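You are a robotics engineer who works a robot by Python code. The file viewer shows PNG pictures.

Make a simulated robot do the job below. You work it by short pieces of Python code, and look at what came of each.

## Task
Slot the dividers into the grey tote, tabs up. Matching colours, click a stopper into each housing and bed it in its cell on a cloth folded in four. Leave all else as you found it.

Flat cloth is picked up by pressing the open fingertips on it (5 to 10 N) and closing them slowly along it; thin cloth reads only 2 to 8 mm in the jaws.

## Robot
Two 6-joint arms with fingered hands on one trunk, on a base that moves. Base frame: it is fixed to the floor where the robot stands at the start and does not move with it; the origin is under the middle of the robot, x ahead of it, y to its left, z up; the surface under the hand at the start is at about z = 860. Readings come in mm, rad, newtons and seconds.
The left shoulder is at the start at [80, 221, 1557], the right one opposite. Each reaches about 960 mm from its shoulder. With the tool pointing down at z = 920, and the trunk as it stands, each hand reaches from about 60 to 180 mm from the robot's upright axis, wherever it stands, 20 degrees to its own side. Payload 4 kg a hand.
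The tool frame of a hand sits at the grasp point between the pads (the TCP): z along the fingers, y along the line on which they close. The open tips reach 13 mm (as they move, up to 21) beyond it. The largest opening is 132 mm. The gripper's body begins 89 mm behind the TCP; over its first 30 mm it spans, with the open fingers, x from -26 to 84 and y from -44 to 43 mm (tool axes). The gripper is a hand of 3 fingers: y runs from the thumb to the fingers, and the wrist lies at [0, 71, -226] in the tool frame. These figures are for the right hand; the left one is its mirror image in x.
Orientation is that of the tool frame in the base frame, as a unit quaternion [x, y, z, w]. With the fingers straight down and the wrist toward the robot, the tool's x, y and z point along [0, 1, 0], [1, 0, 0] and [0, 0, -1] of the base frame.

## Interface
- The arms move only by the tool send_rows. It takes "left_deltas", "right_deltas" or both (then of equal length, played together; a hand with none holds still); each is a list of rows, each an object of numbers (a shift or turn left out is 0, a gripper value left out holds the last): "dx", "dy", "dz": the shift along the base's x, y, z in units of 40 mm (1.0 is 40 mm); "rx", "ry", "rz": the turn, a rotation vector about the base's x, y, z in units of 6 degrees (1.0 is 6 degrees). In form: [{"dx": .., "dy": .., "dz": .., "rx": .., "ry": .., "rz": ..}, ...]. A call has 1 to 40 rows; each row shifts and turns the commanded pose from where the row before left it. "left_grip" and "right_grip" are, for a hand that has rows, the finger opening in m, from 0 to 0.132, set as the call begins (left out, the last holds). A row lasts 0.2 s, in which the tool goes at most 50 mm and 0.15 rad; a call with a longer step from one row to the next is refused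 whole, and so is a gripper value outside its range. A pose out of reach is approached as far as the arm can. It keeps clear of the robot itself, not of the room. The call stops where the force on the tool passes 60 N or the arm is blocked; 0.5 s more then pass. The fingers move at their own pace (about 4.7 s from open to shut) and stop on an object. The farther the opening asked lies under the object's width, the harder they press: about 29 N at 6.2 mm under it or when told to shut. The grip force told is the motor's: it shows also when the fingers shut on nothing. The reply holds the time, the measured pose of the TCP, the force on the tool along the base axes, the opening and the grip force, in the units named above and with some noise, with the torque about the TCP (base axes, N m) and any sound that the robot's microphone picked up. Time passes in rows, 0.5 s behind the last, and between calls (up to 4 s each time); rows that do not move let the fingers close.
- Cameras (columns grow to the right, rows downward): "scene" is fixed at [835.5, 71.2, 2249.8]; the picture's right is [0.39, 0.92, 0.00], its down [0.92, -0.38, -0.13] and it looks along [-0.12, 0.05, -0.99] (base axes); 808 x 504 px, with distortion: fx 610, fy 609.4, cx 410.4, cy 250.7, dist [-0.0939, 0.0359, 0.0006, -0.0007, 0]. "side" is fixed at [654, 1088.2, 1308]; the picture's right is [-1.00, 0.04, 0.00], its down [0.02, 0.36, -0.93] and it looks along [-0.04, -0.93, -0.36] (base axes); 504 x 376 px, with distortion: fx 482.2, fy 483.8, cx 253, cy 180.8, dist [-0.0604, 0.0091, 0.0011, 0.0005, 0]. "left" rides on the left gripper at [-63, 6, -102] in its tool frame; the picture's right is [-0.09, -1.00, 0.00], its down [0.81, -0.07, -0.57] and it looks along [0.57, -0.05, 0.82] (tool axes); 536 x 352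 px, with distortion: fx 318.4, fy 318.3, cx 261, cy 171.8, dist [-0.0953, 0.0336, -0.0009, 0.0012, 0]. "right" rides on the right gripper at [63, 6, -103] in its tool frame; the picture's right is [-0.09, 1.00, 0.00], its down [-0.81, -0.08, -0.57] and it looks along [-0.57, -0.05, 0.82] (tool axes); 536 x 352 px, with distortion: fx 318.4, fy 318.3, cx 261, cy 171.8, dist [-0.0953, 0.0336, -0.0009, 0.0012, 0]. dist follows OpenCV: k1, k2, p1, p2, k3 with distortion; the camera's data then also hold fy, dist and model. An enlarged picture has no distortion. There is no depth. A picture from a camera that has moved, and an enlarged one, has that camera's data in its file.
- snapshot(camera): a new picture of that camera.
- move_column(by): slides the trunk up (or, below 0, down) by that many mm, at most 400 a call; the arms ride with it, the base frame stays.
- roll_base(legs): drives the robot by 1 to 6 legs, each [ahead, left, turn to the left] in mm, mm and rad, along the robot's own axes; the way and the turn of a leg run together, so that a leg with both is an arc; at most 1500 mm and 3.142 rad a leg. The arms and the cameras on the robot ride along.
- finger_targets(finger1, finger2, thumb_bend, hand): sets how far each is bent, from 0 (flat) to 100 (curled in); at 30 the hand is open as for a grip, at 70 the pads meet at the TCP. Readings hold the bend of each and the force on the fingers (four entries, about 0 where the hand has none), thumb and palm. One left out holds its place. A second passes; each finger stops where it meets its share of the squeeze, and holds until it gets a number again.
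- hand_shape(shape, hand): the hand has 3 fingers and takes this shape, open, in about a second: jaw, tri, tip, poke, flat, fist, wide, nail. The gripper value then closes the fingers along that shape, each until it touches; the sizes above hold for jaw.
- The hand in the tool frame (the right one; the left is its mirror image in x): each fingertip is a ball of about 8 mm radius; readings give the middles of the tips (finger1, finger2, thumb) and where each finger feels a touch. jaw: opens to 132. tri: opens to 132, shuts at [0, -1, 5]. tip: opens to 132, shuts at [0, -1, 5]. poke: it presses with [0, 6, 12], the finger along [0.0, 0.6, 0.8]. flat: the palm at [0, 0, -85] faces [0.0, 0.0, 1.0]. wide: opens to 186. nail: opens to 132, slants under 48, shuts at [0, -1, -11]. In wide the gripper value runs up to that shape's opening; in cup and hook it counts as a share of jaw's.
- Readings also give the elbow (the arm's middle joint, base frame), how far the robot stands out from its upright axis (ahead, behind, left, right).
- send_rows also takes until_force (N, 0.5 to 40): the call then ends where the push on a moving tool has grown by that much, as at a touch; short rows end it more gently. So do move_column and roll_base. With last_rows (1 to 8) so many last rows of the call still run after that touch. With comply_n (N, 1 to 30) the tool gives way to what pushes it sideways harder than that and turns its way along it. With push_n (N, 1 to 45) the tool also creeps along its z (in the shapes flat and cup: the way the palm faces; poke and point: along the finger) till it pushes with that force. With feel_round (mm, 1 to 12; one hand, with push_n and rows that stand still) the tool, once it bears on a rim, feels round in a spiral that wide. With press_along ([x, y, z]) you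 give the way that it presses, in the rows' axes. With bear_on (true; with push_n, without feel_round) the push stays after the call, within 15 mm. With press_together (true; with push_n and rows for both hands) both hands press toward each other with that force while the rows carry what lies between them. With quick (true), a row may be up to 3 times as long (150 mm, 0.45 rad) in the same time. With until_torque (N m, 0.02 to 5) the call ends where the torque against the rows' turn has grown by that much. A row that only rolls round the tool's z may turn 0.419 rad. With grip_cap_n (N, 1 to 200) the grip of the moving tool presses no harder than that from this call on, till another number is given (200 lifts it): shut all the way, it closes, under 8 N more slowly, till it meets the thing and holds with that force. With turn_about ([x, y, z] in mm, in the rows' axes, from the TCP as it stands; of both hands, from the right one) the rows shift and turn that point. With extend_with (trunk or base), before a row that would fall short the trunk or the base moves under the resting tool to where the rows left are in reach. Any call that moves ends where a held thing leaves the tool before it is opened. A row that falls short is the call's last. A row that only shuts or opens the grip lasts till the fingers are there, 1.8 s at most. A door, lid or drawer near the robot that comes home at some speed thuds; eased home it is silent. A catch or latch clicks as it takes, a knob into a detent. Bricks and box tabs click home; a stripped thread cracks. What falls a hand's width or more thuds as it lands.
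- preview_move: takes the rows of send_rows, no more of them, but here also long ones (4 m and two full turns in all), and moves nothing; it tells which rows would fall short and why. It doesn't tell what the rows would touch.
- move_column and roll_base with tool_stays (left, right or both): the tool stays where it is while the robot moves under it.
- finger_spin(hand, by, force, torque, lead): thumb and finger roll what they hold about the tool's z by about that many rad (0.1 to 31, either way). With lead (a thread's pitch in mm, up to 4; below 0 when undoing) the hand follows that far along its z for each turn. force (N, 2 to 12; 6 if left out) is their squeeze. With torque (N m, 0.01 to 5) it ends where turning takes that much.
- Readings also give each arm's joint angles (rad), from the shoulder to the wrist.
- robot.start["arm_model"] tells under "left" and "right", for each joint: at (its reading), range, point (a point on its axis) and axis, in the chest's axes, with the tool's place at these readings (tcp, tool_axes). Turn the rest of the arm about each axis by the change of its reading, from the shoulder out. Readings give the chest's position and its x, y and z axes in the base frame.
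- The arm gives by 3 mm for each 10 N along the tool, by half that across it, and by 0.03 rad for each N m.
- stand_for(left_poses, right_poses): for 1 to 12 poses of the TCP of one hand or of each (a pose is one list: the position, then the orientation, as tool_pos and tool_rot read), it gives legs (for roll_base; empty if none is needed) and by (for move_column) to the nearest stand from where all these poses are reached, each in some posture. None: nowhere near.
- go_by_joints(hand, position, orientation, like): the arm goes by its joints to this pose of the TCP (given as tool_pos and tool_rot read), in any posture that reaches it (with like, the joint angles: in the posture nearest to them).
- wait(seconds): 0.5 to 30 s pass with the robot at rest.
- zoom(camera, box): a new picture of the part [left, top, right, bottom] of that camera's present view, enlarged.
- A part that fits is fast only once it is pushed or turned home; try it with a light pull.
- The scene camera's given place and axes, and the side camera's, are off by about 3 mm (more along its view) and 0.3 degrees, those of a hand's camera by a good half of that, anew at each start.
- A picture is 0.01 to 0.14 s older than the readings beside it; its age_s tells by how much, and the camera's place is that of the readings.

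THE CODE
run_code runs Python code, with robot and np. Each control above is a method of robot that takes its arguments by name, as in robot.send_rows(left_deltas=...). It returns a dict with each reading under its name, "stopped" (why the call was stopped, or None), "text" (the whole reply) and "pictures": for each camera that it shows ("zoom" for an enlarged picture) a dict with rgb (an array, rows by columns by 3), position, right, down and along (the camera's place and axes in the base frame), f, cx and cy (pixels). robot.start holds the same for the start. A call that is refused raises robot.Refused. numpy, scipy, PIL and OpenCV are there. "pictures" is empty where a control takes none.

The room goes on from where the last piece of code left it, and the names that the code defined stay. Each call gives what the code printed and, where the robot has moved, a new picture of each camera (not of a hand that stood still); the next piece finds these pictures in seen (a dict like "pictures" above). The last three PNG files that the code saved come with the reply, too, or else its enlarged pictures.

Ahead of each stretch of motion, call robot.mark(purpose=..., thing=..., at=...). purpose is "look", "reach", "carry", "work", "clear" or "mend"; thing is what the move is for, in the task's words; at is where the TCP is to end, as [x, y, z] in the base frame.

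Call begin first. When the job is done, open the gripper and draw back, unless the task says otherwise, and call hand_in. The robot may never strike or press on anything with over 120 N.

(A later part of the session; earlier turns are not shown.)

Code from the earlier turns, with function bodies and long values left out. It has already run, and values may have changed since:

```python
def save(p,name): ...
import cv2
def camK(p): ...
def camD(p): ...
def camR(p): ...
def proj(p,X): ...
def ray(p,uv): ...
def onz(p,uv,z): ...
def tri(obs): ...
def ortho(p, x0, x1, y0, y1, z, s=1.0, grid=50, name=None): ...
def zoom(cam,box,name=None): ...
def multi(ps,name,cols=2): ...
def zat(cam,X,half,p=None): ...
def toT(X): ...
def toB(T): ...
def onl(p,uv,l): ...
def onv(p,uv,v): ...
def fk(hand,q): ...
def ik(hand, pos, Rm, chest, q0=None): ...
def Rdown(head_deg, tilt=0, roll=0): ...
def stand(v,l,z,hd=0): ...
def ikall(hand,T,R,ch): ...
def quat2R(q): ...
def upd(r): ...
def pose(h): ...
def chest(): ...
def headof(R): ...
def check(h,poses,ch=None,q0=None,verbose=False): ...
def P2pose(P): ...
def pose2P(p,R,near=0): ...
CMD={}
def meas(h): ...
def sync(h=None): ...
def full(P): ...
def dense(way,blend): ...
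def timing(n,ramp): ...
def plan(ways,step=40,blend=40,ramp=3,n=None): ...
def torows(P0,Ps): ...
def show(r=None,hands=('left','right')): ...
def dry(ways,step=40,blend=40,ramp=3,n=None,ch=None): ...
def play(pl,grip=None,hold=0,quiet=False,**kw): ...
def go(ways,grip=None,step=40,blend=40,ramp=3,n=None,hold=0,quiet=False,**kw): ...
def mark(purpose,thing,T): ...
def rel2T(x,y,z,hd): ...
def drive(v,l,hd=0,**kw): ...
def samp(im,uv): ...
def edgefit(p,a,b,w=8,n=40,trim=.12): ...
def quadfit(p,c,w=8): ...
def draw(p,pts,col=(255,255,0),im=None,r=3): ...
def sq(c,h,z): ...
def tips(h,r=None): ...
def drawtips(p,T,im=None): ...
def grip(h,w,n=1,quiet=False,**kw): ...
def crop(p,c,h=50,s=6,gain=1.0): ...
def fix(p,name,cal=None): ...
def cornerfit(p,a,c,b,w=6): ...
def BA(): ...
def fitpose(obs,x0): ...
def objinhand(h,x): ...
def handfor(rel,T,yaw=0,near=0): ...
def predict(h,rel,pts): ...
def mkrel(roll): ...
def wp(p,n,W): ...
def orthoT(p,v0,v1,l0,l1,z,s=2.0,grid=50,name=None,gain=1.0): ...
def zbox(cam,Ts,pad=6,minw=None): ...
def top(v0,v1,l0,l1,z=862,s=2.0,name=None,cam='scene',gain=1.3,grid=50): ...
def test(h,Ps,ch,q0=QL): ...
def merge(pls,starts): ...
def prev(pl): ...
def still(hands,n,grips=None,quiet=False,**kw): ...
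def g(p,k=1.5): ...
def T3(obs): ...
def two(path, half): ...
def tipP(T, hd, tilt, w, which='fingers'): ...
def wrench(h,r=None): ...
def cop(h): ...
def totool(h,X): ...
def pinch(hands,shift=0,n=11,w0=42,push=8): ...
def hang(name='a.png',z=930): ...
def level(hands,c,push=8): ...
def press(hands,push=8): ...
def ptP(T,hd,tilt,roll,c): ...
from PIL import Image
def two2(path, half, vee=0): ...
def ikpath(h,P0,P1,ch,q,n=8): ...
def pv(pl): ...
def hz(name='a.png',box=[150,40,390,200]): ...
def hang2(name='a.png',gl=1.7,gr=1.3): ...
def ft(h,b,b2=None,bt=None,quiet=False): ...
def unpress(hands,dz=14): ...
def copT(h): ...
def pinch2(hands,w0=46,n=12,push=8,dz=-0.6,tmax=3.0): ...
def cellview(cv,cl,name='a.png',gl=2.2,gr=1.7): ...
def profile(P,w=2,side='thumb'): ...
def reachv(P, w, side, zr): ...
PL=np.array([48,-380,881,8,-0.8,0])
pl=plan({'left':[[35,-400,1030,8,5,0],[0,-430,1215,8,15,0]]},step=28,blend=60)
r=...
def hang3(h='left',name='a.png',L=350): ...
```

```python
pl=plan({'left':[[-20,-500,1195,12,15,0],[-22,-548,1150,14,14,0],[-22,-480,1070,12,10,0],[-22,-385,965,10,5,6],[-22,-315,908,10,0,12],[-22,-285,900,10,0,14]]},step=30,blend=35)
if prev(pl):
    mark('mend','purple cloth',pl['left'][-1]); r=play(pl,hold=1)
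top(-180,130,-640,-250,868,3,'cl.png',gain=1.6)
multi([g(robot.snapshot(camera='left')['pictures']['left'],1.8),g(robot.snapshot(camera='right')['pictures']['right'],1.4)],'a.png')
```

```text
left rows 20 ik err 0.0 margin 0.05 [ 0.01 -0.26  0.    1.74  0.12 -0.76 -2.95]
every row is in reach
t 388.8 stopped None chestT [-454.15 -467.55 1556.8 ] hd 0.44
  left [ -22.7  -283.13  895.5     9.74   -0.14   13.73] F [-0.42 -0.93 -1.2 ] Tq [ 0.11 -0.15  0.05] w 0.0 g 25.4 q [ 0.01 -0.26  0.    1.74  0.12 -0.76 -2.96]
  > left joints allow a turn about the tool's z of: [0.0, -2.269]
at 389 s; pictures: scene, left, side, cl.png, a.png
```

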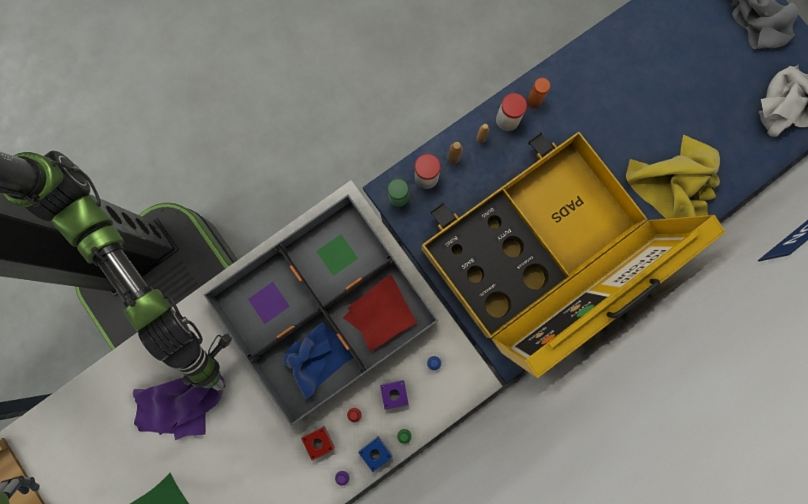

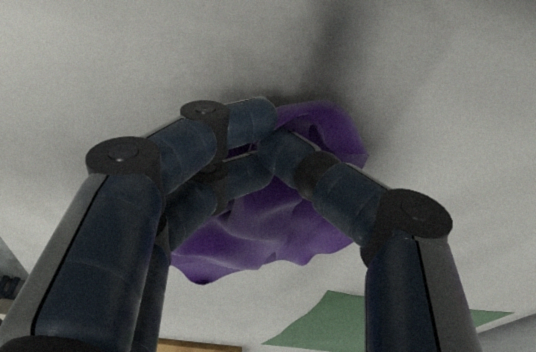

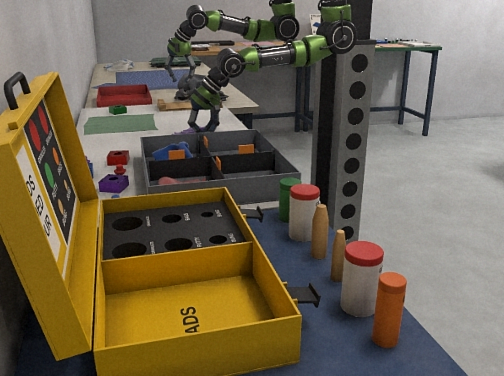

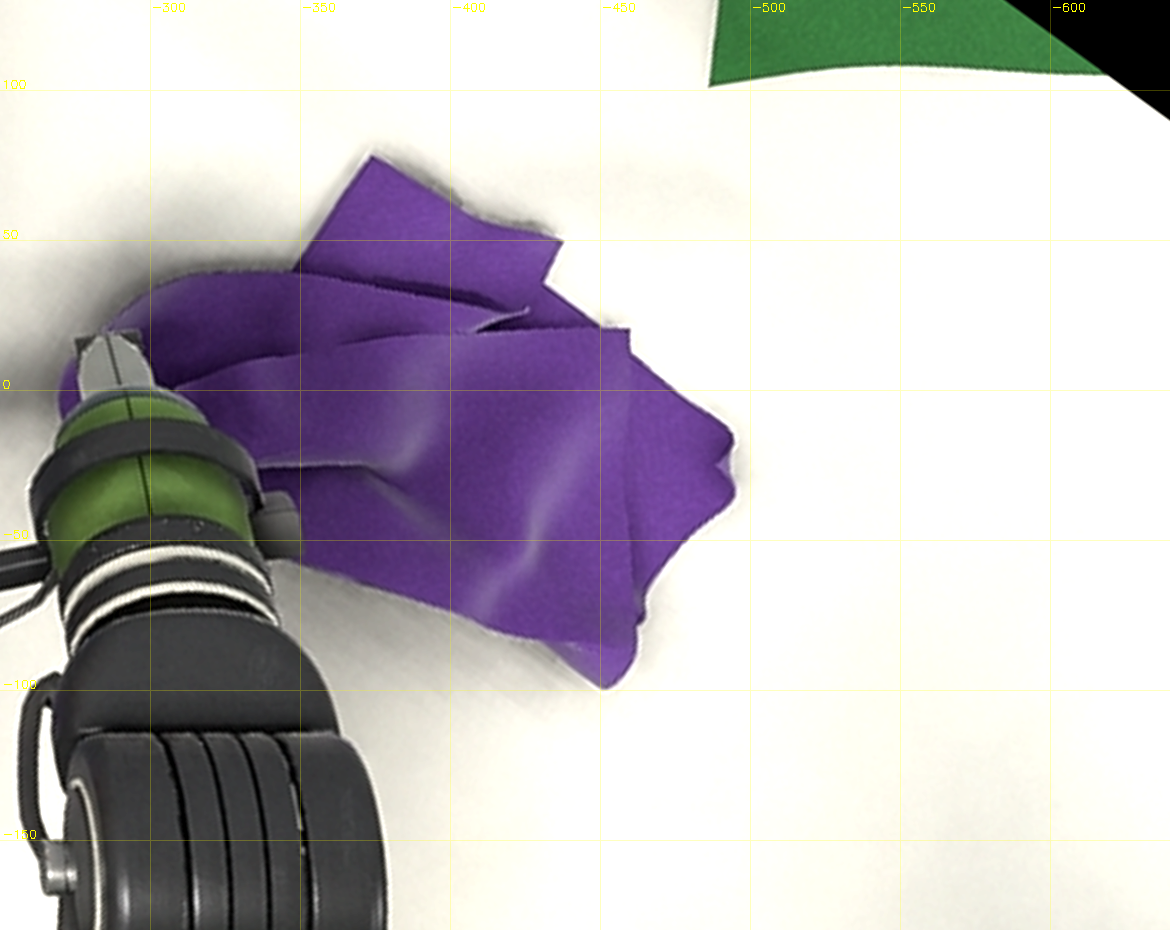

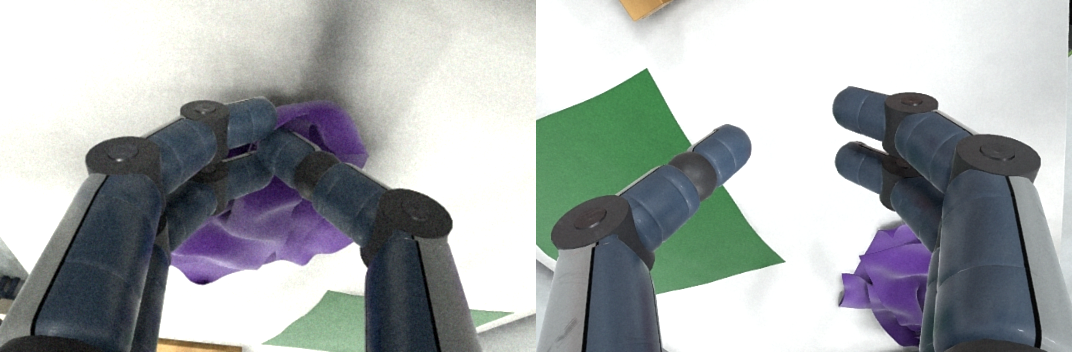

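```python
sync('right')
PR=np.array([-12,-433,905,0,-0.5,0])
pl=plan({'right':[[-12,-480,950,-2,0,0],PR+[0,0,15,0,0,0],PR]},step=36,blend=35)
if prev(pl):
    mark('mend','purple cloth',PR); play(pl,grip={'right':30},hold=1)
pR=fix(robot.snapshot(camera='right')['pictures']['right'],'right')
SC=zbox('scene',[[a_,b_,870] for a_ in (-110,90) for b_ in (-510,-300)])
multi([g(pR,1.6),orthoT(pR,-90,90,-510,-300,872,2,gain=1.7),orthoT(SC,-90,90,-510,-300,872,2,gain=1.7),g(zbox('side',[[v_,-440,z_] for v_ in (-100,90) for z_ in (860,920)]),1.7)],'a.png')
```

```text
right rows 12 ik err 0.0 margin 0.29 [-0.71  0.03  0.    1.49 -0.51 -1.03 -2.27]
every row is in reach
t 392.1 stopped None chestT [-453.85 -466.7  1556.8 ] hd 0.44
  right [ -12.55 -432.44  904.8     0.07   -0.27    0.21] F [ 0.3  -0.89  0.5 ] Tq [ 0.14  0.03 -0.01] w 30.0 g 0.2 q [-0.71  0.02  0.    1.51 -0.52 -1.04 -2.27]
  > right joints allow a turn about the tool's z of: [1.745, -0.524]
at 392 s; pictures: scene, right, side, a.png
```

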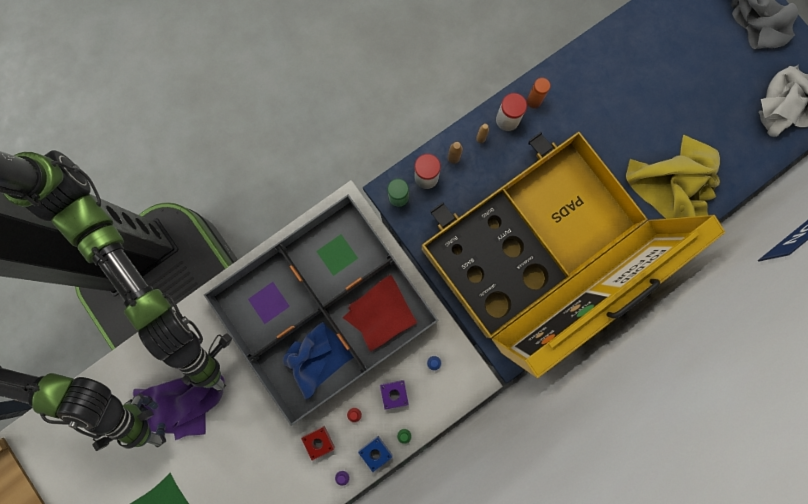

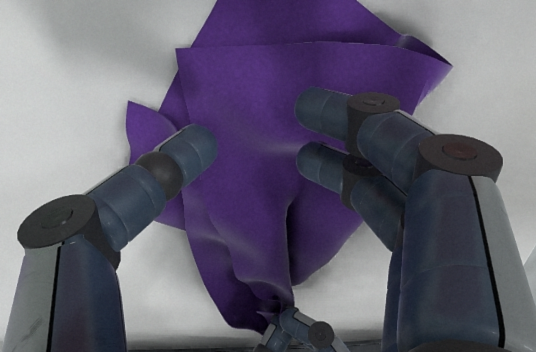

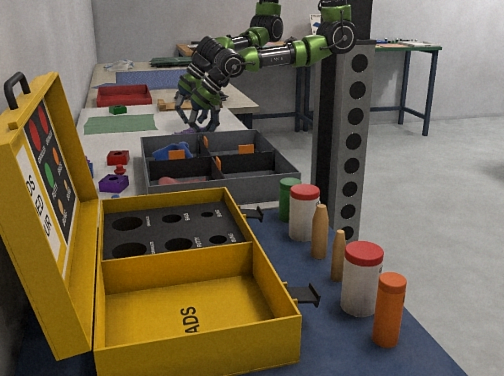

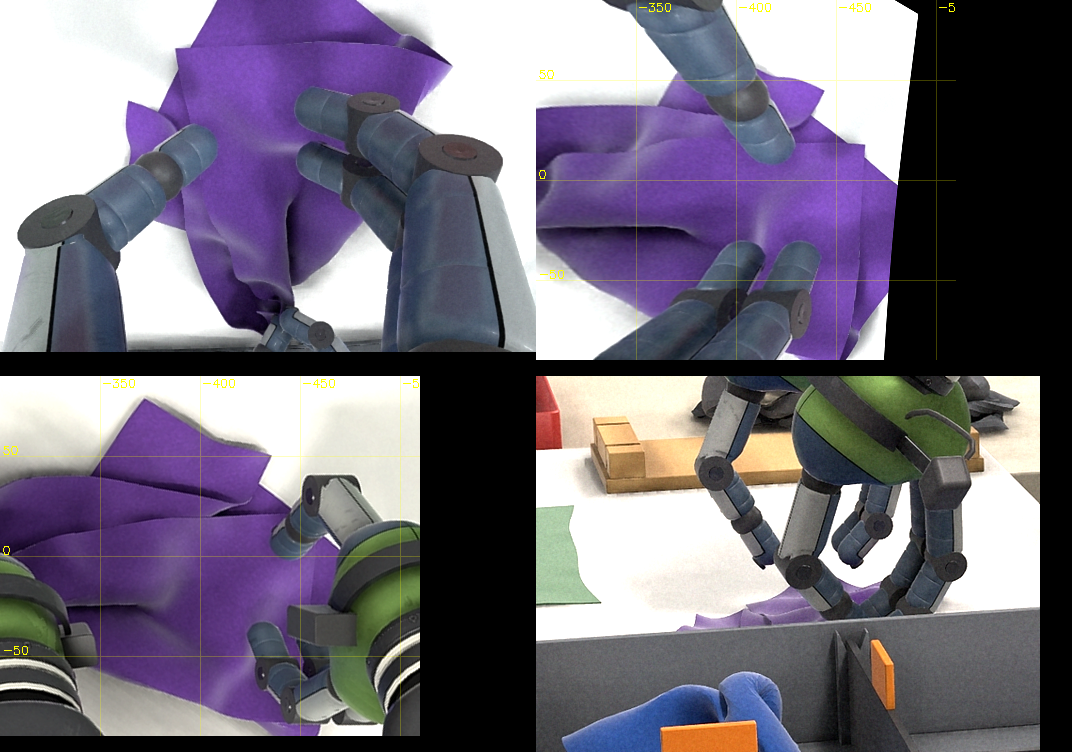

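```python
PR=np.array([-12.5,-439,879,0,-0.5,0])
go({'right':[PR+[0,0,10,0,0,0],PR]},step=12,blend=5,quiet=True)
c=press(['right'])
pinch(['right'],n=9,w0=30)
multi([g(robot.snapshot(camera='right')['pictures']['right'],1.6),g(zoom('right',[160,20,370,170]),1.8)],'a.png')
```

```text
{'right': (np.float64(0.6), np.float64(-6.9), array([ -12.22, -438.47,  875.8 ,   -0.01,   -0.02,    0.16]))}
t 399.4 stopped None chestT [-454.74 -467.   1556.9 ] hd 0.44
  right [ -11.82 -438.05  874.6     0.07   -0.11    0.23] F [ 1.63 -0.49  8.8 ] Tq [-0.05  0.14 -0.03] w 0.8 g 25.4 q [-0.7   0.03  0.    1.41 -0.54 -0.95 -2.22]
  > right joints allow a turn about the tool's z of: [5.585, -0.524]
right [[11.9, 2.8, 4.5], [-12.3, 6.0, 3.7], [0.0, -7.6, 2.4]]
at 399 s; pictures: scene, right, side, a.png
```

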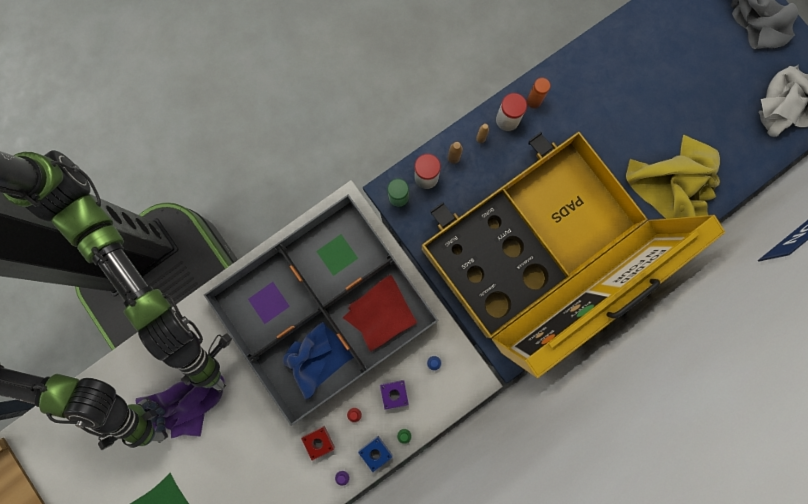

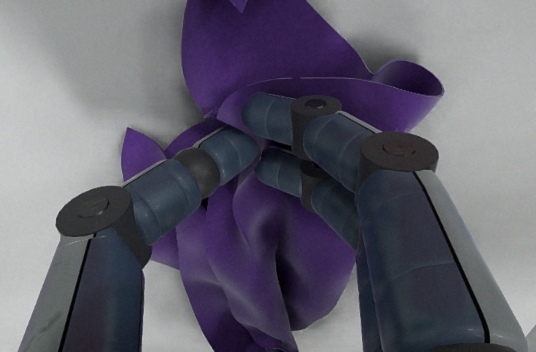

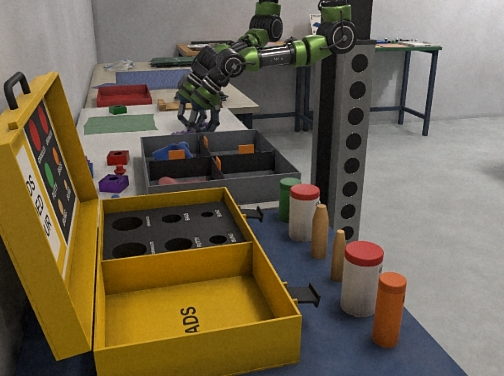

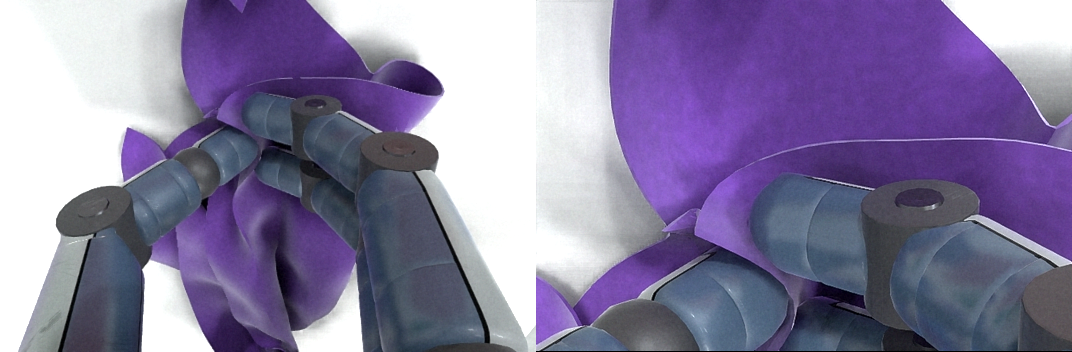

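```python
sync()
pl=plan({'left':[[-15,-300,960,8,0,8],[20,-350,1060,6,4,2],[50,-372,1125,5,8,0]],'right':[[-10,-455,945,0,0,0],[20,-525,1055,0,4,0],[50,-558,1125,-2,8,0]]},step=28,blend=50)
if prev(pl):
    mark('mend','purple cloth',pl['right'][-1]); r=play(pl,hold=2)
def hang4(name='a.png',L=260):
    P=(meas('left')+meas('right'))/2; v,l=P[:2]
    SD=zbox('side',[[a,l,b] for a in (v-100,v+100) for b in (P[2]-L,P[2]+30)])
    SC=zbox('scene',[[a,b,z] for a in (v-80,v+80) for b in (l-130,l+130) for z in (P[2]-L,P[2])])
    pL=fix(robot.snapshot(camera='left')['pictures']['left'],'left'); pR=fix(robot.snapshot(camera='right')['pictures']['right'],'right')
    multi([g(pL,1.6),g(pR,1.3),g(SD,1.7),cv2.resize(g(SC,1.5),(536,334))],name); return SD,SC,pL,pR
V=hang4()
```

```text
left rows 14 ik err 0.0 margin 0.06 [-0.39  0.03  0.    2.12 -0.35 -1.38 -2.74]
right rows 14 ik err 0.0 margin 0.22 [-0.38  0.02  0.    2.13 -0.32 -1.37 -2.78]
every row is in reach
t 402.8 stopped None chestT [-453.04 -467.61 1556.8 ] hd 0.44
  left [  50.44 -373.92 1125.4     4.98    7.79    0.59] F [-0.39 -5.15 -0.1 ] Tq [-0.06 -0.09 -0.05] w 0.0 g 25.4 q [-0.4   0.02  0.    2.14 -0.35 -1.39 -2.73]
  right [  49.24 -558.35 1121.9    -1.87    7.84   -0.2 ] F [-0.41  5.23  1.  ] Tq [ 0.02 -0.01  0.05] w 0.4 g 25.3 q [-0.38  0.    0.    2.15 -0.31 -1.37 -2.78]
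  > left joints allow a turn about the tool's z of: [0.175, -1.222]
  > right joints allow a turn about the tool's z of: [1.222, -0.175]
at 404 s; pictures: scene, right, left, side, a.png
```

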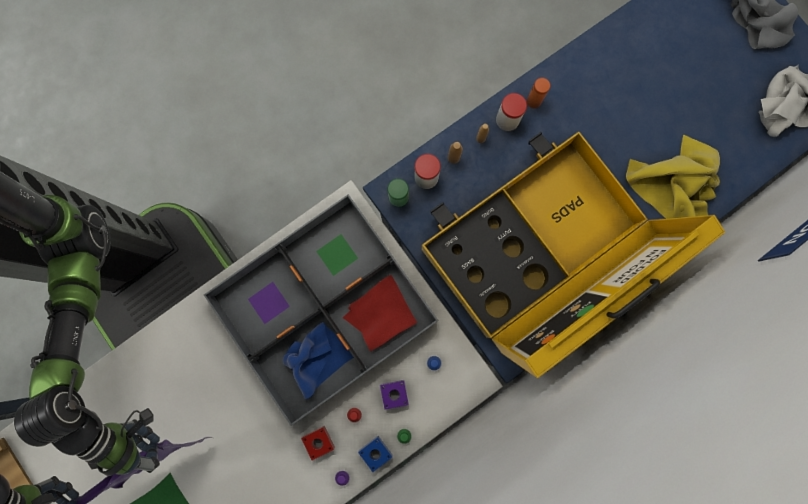

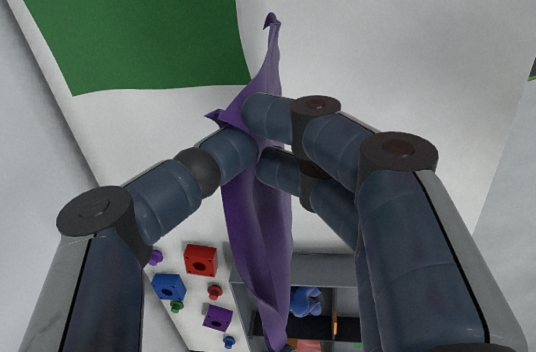

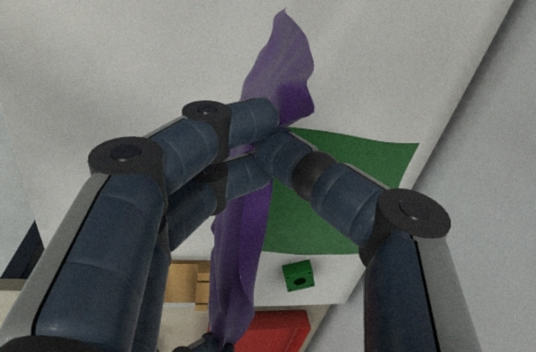

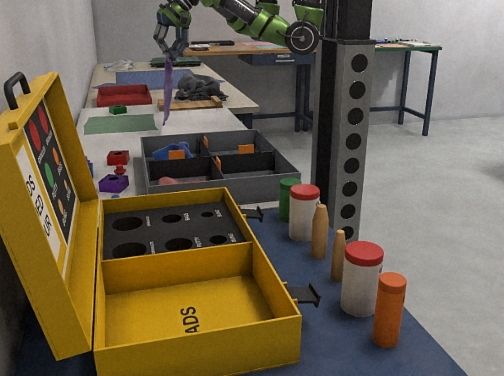

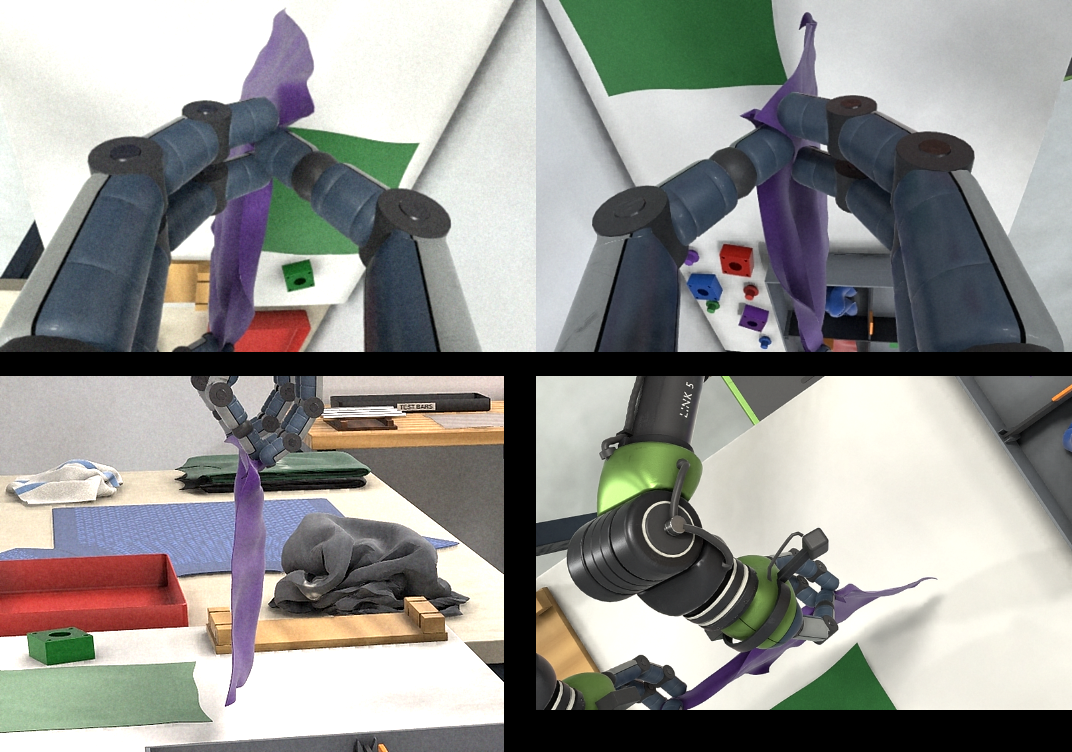

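```python
SD,SC,pL,pR=V
print('BL',T3([(SD,(229,327)),(SC,(400*808/536,202*808/536)),(pL,(283,10))]))
print('BR',[toT(onz(pR,[(272,14)],z)[0]).round(0) for z in (880,900,920,940)])
P=meas('left')
a=zbox('side',[[v_,-370,z_] for v_ in (10,100) for z_ in (1060,1150)]); b=zbox('scene',[[v_,l_,1100] for v_ in (10,100) for l_ in (-420,-320)])
multi([g(a,1.8),cv2.resize(g(b,1.7),(536,334)),g(zoom('left',[200,0,400,170]),2),g(zoom('right',[170,0,370,170]),1.7)],'a.png')
```

```text
BL (array([  95.7 , -347.56,  914.54]), array([0.5, 2.9, 2.6]))
BR [array([  67., -568.,  880.]), array([  65., -571.,  900.]), array([  62., -574.,  920.]), array([  60., -577.,  940.])]
at 404 s; pictures: a.png
```

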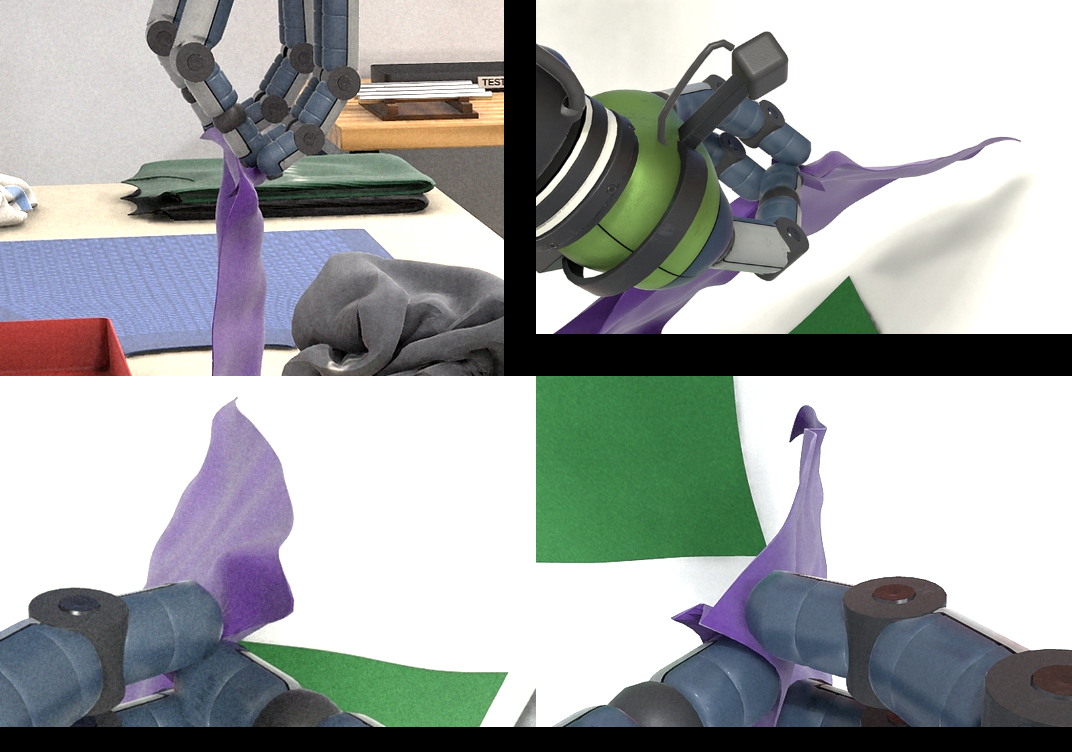

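```python
sync()
pl=plan(two([[24,-466,1088,1,9],[-8,-466,1056,0,11],[-68,-466,992,-2,13],[-113,-466,945,-4,12]],91),step=22,blend=30)
if prev(pl):
    mark('work','purple cloth',pl['left'][-1]); r=play(pl,hold=1)
top(-180,130,-640,-290,863,3,'cl.png',gain=1.5)
SD=zbox('side',[[v_,-400,z_] for v_ in (-150,80) for z_ in (860,980)]); Image.fromarray(g(SD,1.7)).resize((1008,752),Image.LANCZOS).save('s.png')
```

```text
left rows 15 ik err 0.0 margin 0.26 [-0.66 -0.49  0.    2.   -0.64 -0.81 -2.27]
right rows 15 ik err 0.0 margin 0.22 [-0.78 -0.48  0.    2.   -0.79 -0.99 -2.02]
every row is in reach
t 407.7 stopped None chestT [-455.27 -467.5  1556.8 ] hd 0.44
  left [-106.66 -374.42  945.7    -3.69   12.29    0.13] F [-0.29 -2.09  0.4 ] Tq [-0.11 -0.   -0.01] w 0.0 g 24.9 q [-0.67 -0.49  0.    2.01 -0.66 -0.81 -2.25]
  right [-119.96 -557.44  945.8    -4.3    12.07   -0.2 ] F [ 0.01  3.08 -0.1 ] Tq [-0.06 -0.04  0.01] w 0.4 g 25.4 q [-0.78 -0.49  0.    2.01 -0.79 -0.99 -2.01]
  > left joints allow a turn about the tool's z of: [0.349, -1.745]
  > right joints allow a turn about the tool's z of: [1.571, -0.524]
at 408 s; pictures: scene, right, left, side, cl.png, s.png
```

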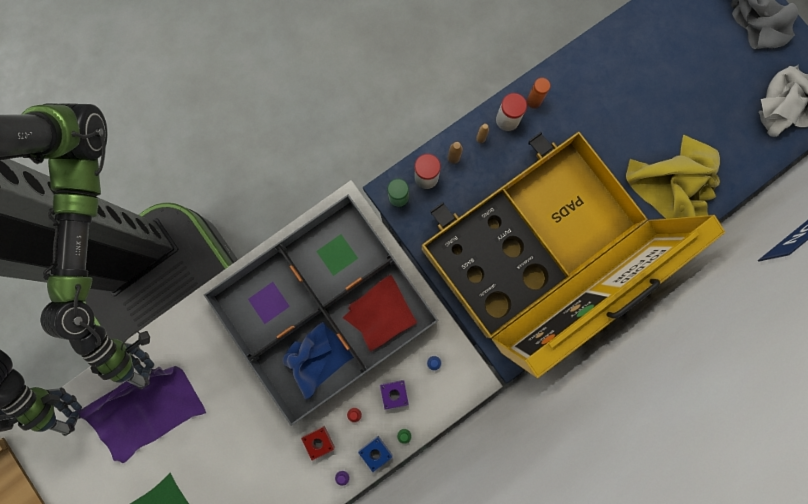

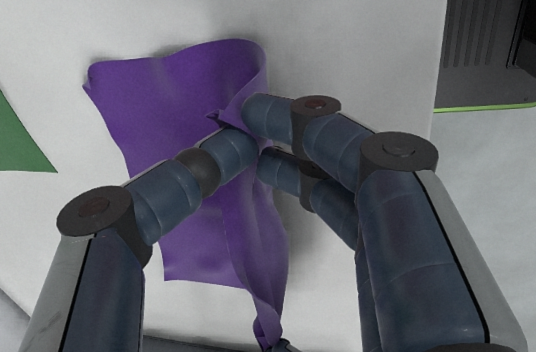

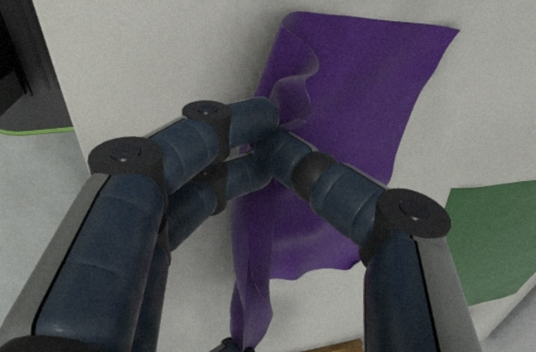

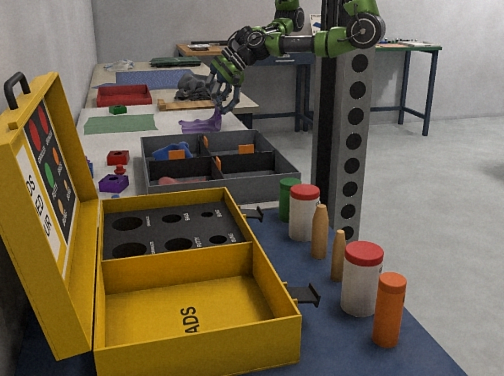

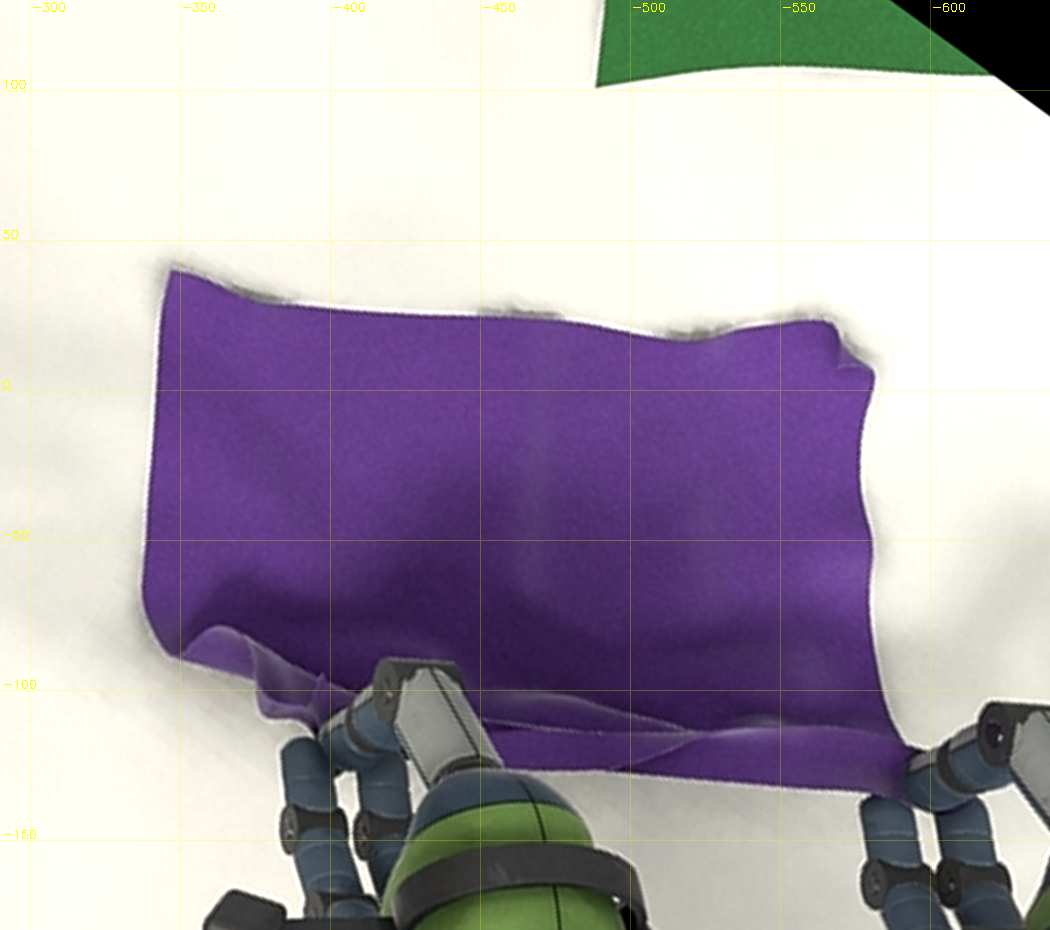

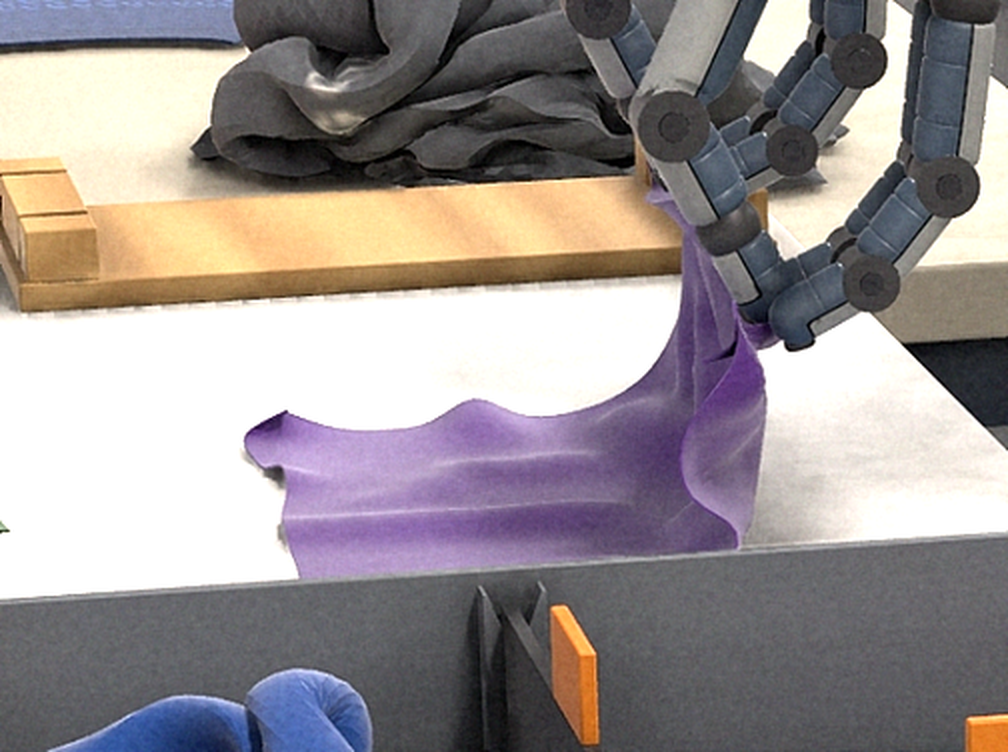

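```python
sync()
pl=plan(two([[-82,-466,941,-4,13],[-45,-466,921,-4.5,14],[-21,-466,903,-4.7,12],[-22,-466,886,-4.7,4],[-22,-466,881,-4.7,0]],91),step=13,blend=14)
if prev(pl):
    mark('work','purple cloth',pl['left'][-1]); r=play(pl,hold=1)
top(-180,130,-640,-290,865,3,'cl.png',gain=1.5)
hz(box=[60,0,480,280])
```

```text
left rows 17 ik err 0.0 margin 0.29 [-0.4  -0.14  0.    1.6  -0.27 -0.81 -2.71]
right rows 17 ik err 0.0 margin 0.57 [-0.45 -0.17  0.    1.63 -0.44 -0.89 -2.42]
every row is in reach
t 411.9 stopped None chestT [-454.03 -467.48 1556.8 ] hd 0.44
  left [ -14.82 -374.47  880.3    -4.81    0.01   -0.16] F [-0.52 -3.06  2.1 ] Tq [-0.01 -0.1   0.  ] w 0.0 g 24.8 q [-0.41 -0.15  0.    1.62 -0.28 -0.81 -2.7 ]
  right [ -28.79 -556.82  880.1    -4.33   -0.1     0.24] F [0.52 3.06 1.4 ] Tq [ 0.06 -0.    0.06] w 0.4 g 24.8 q [-0.46 -0.18  0.    1.64 -0.45 -0.89 -2.42]
  > left joints allow a turn about the tool's z of: [0.175, -2.269]
  > right joints allow a turn about the tool's z of: [1.92, -0.349]
at 412 s; pictures: scene, right, left, side, cl.png, a.png
```

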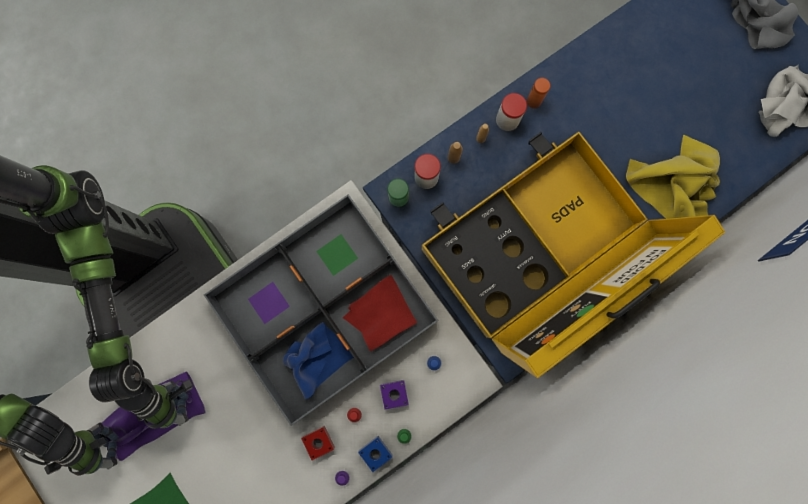

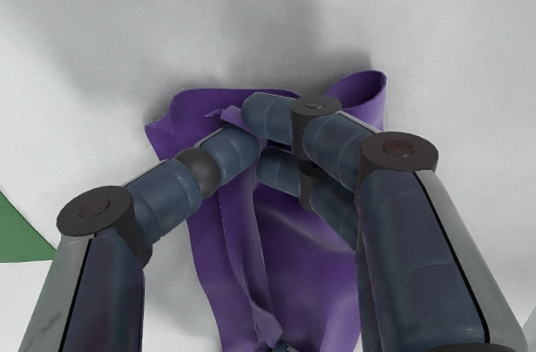

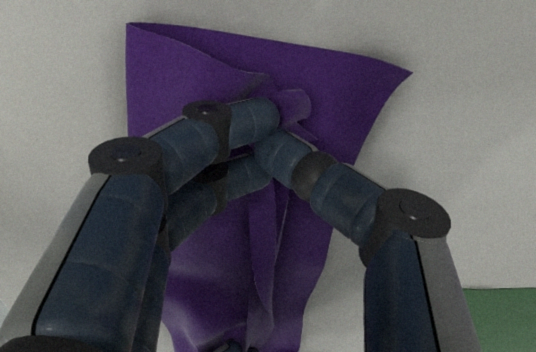

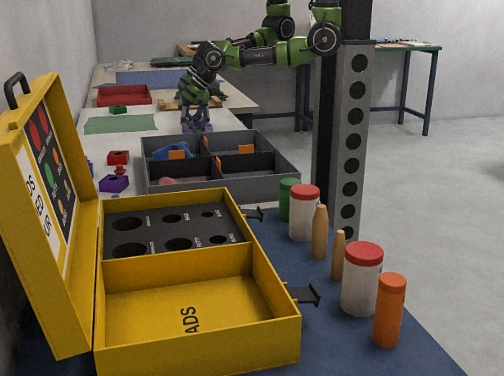

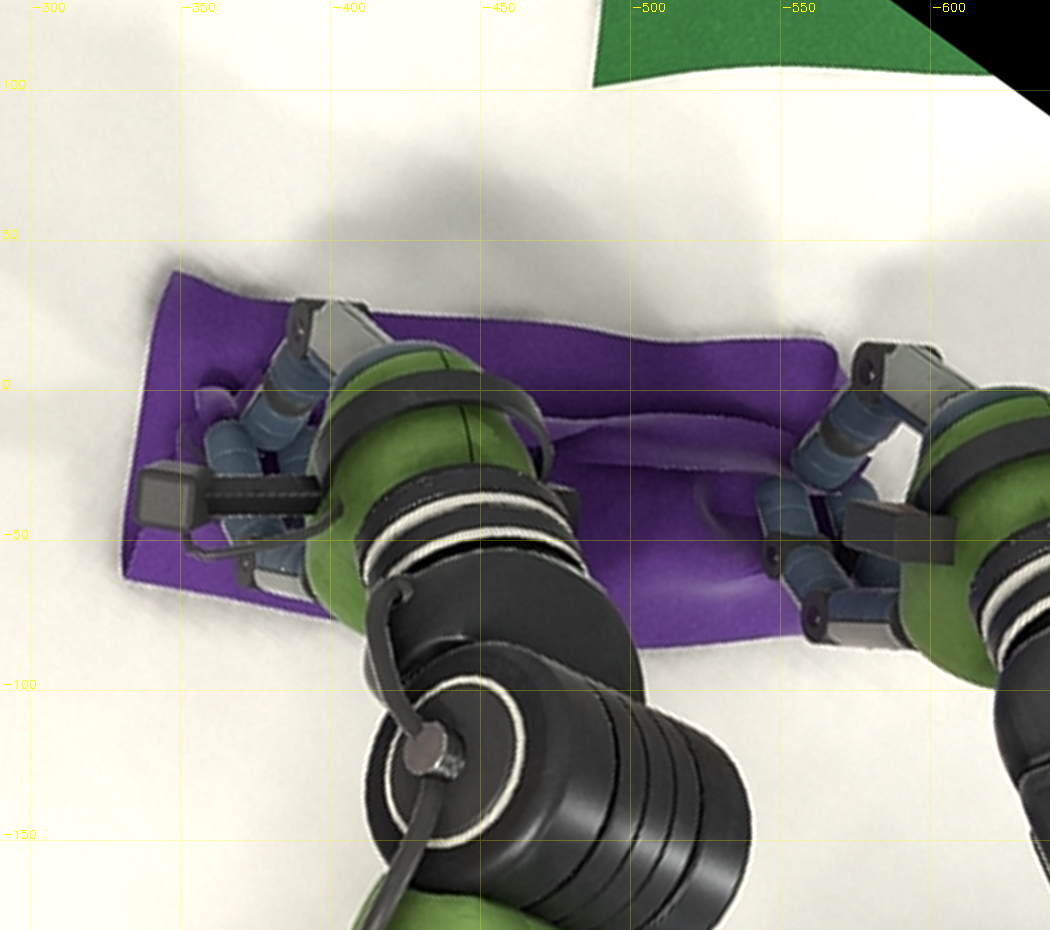

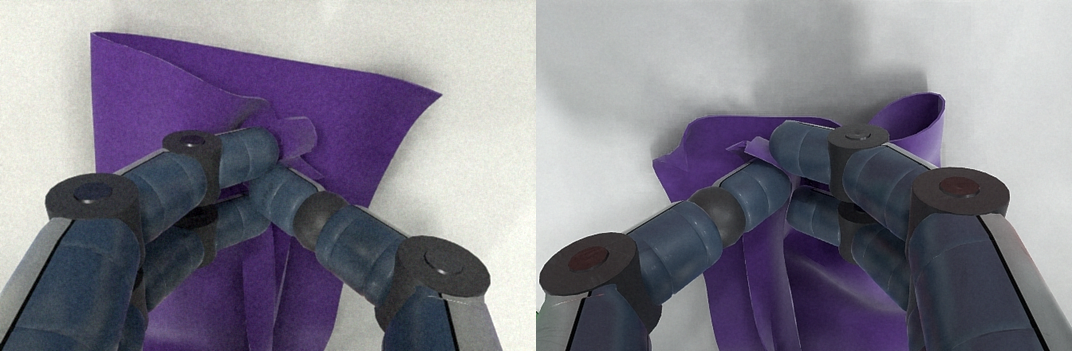

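```python
sync()
pl=plan(two([[-32,-466,915,-4.7,3],[-95,-466,928,-4.7,8],[-150,-466,908,-4.7,10],[-168,-466,902,-4.7,8]],91),step=18,blend=22)
if prev(pl):
    mark('mend','purple cloth',pl['left'][-1]); r=play(pl,hold=1)
top(-220,90,-640,-290,863,3,'cl.png',gain=1.5)
hz(box=[60,0,480,280])
```

```text
left rows 13 ik err 0.0 margin 0.30 [-0.8  -0.54  0.    1.92 -0.72 -0.83 -2.08]
right rows 13 ik err 0.0 margin 0.58 [-0.95 -0.53  0.    1.92 -0.82 -1.06 -1.81]
every row is in reach
t 415.6 stopped None chestT [-455.49 -467.55 1556.8 ] hd 0.44
  left [-161.46 -375.49  901.8    -4.89    7.99   -0.23] F [-0.97 -1.52  0.5 ] Tq [ 0.01 -0.12  0.02] w 0.0 g 24.7 q [-0.82 -0.55  0.    1.93 -0.73 -0.84 -2.06]
  right [-176.05 -556.57  902.     -4.89    8.22   -0.13] F [-0.17  1.48  0.4 ] Tq [ 0.01 -0.04  0.02] w 0.4 g 25.5 q [-0.96 -0.54  0.    1.93 -0.84 -1.06 -1.78]
  > left joints allow a turn about the tool's z of: [0.349, -1.92]
  > right joints allow a turn about the tool's z of: [1.571, -0.524]
at 416 s; pictures: scene, right, left, side, cl.png, a.png
```

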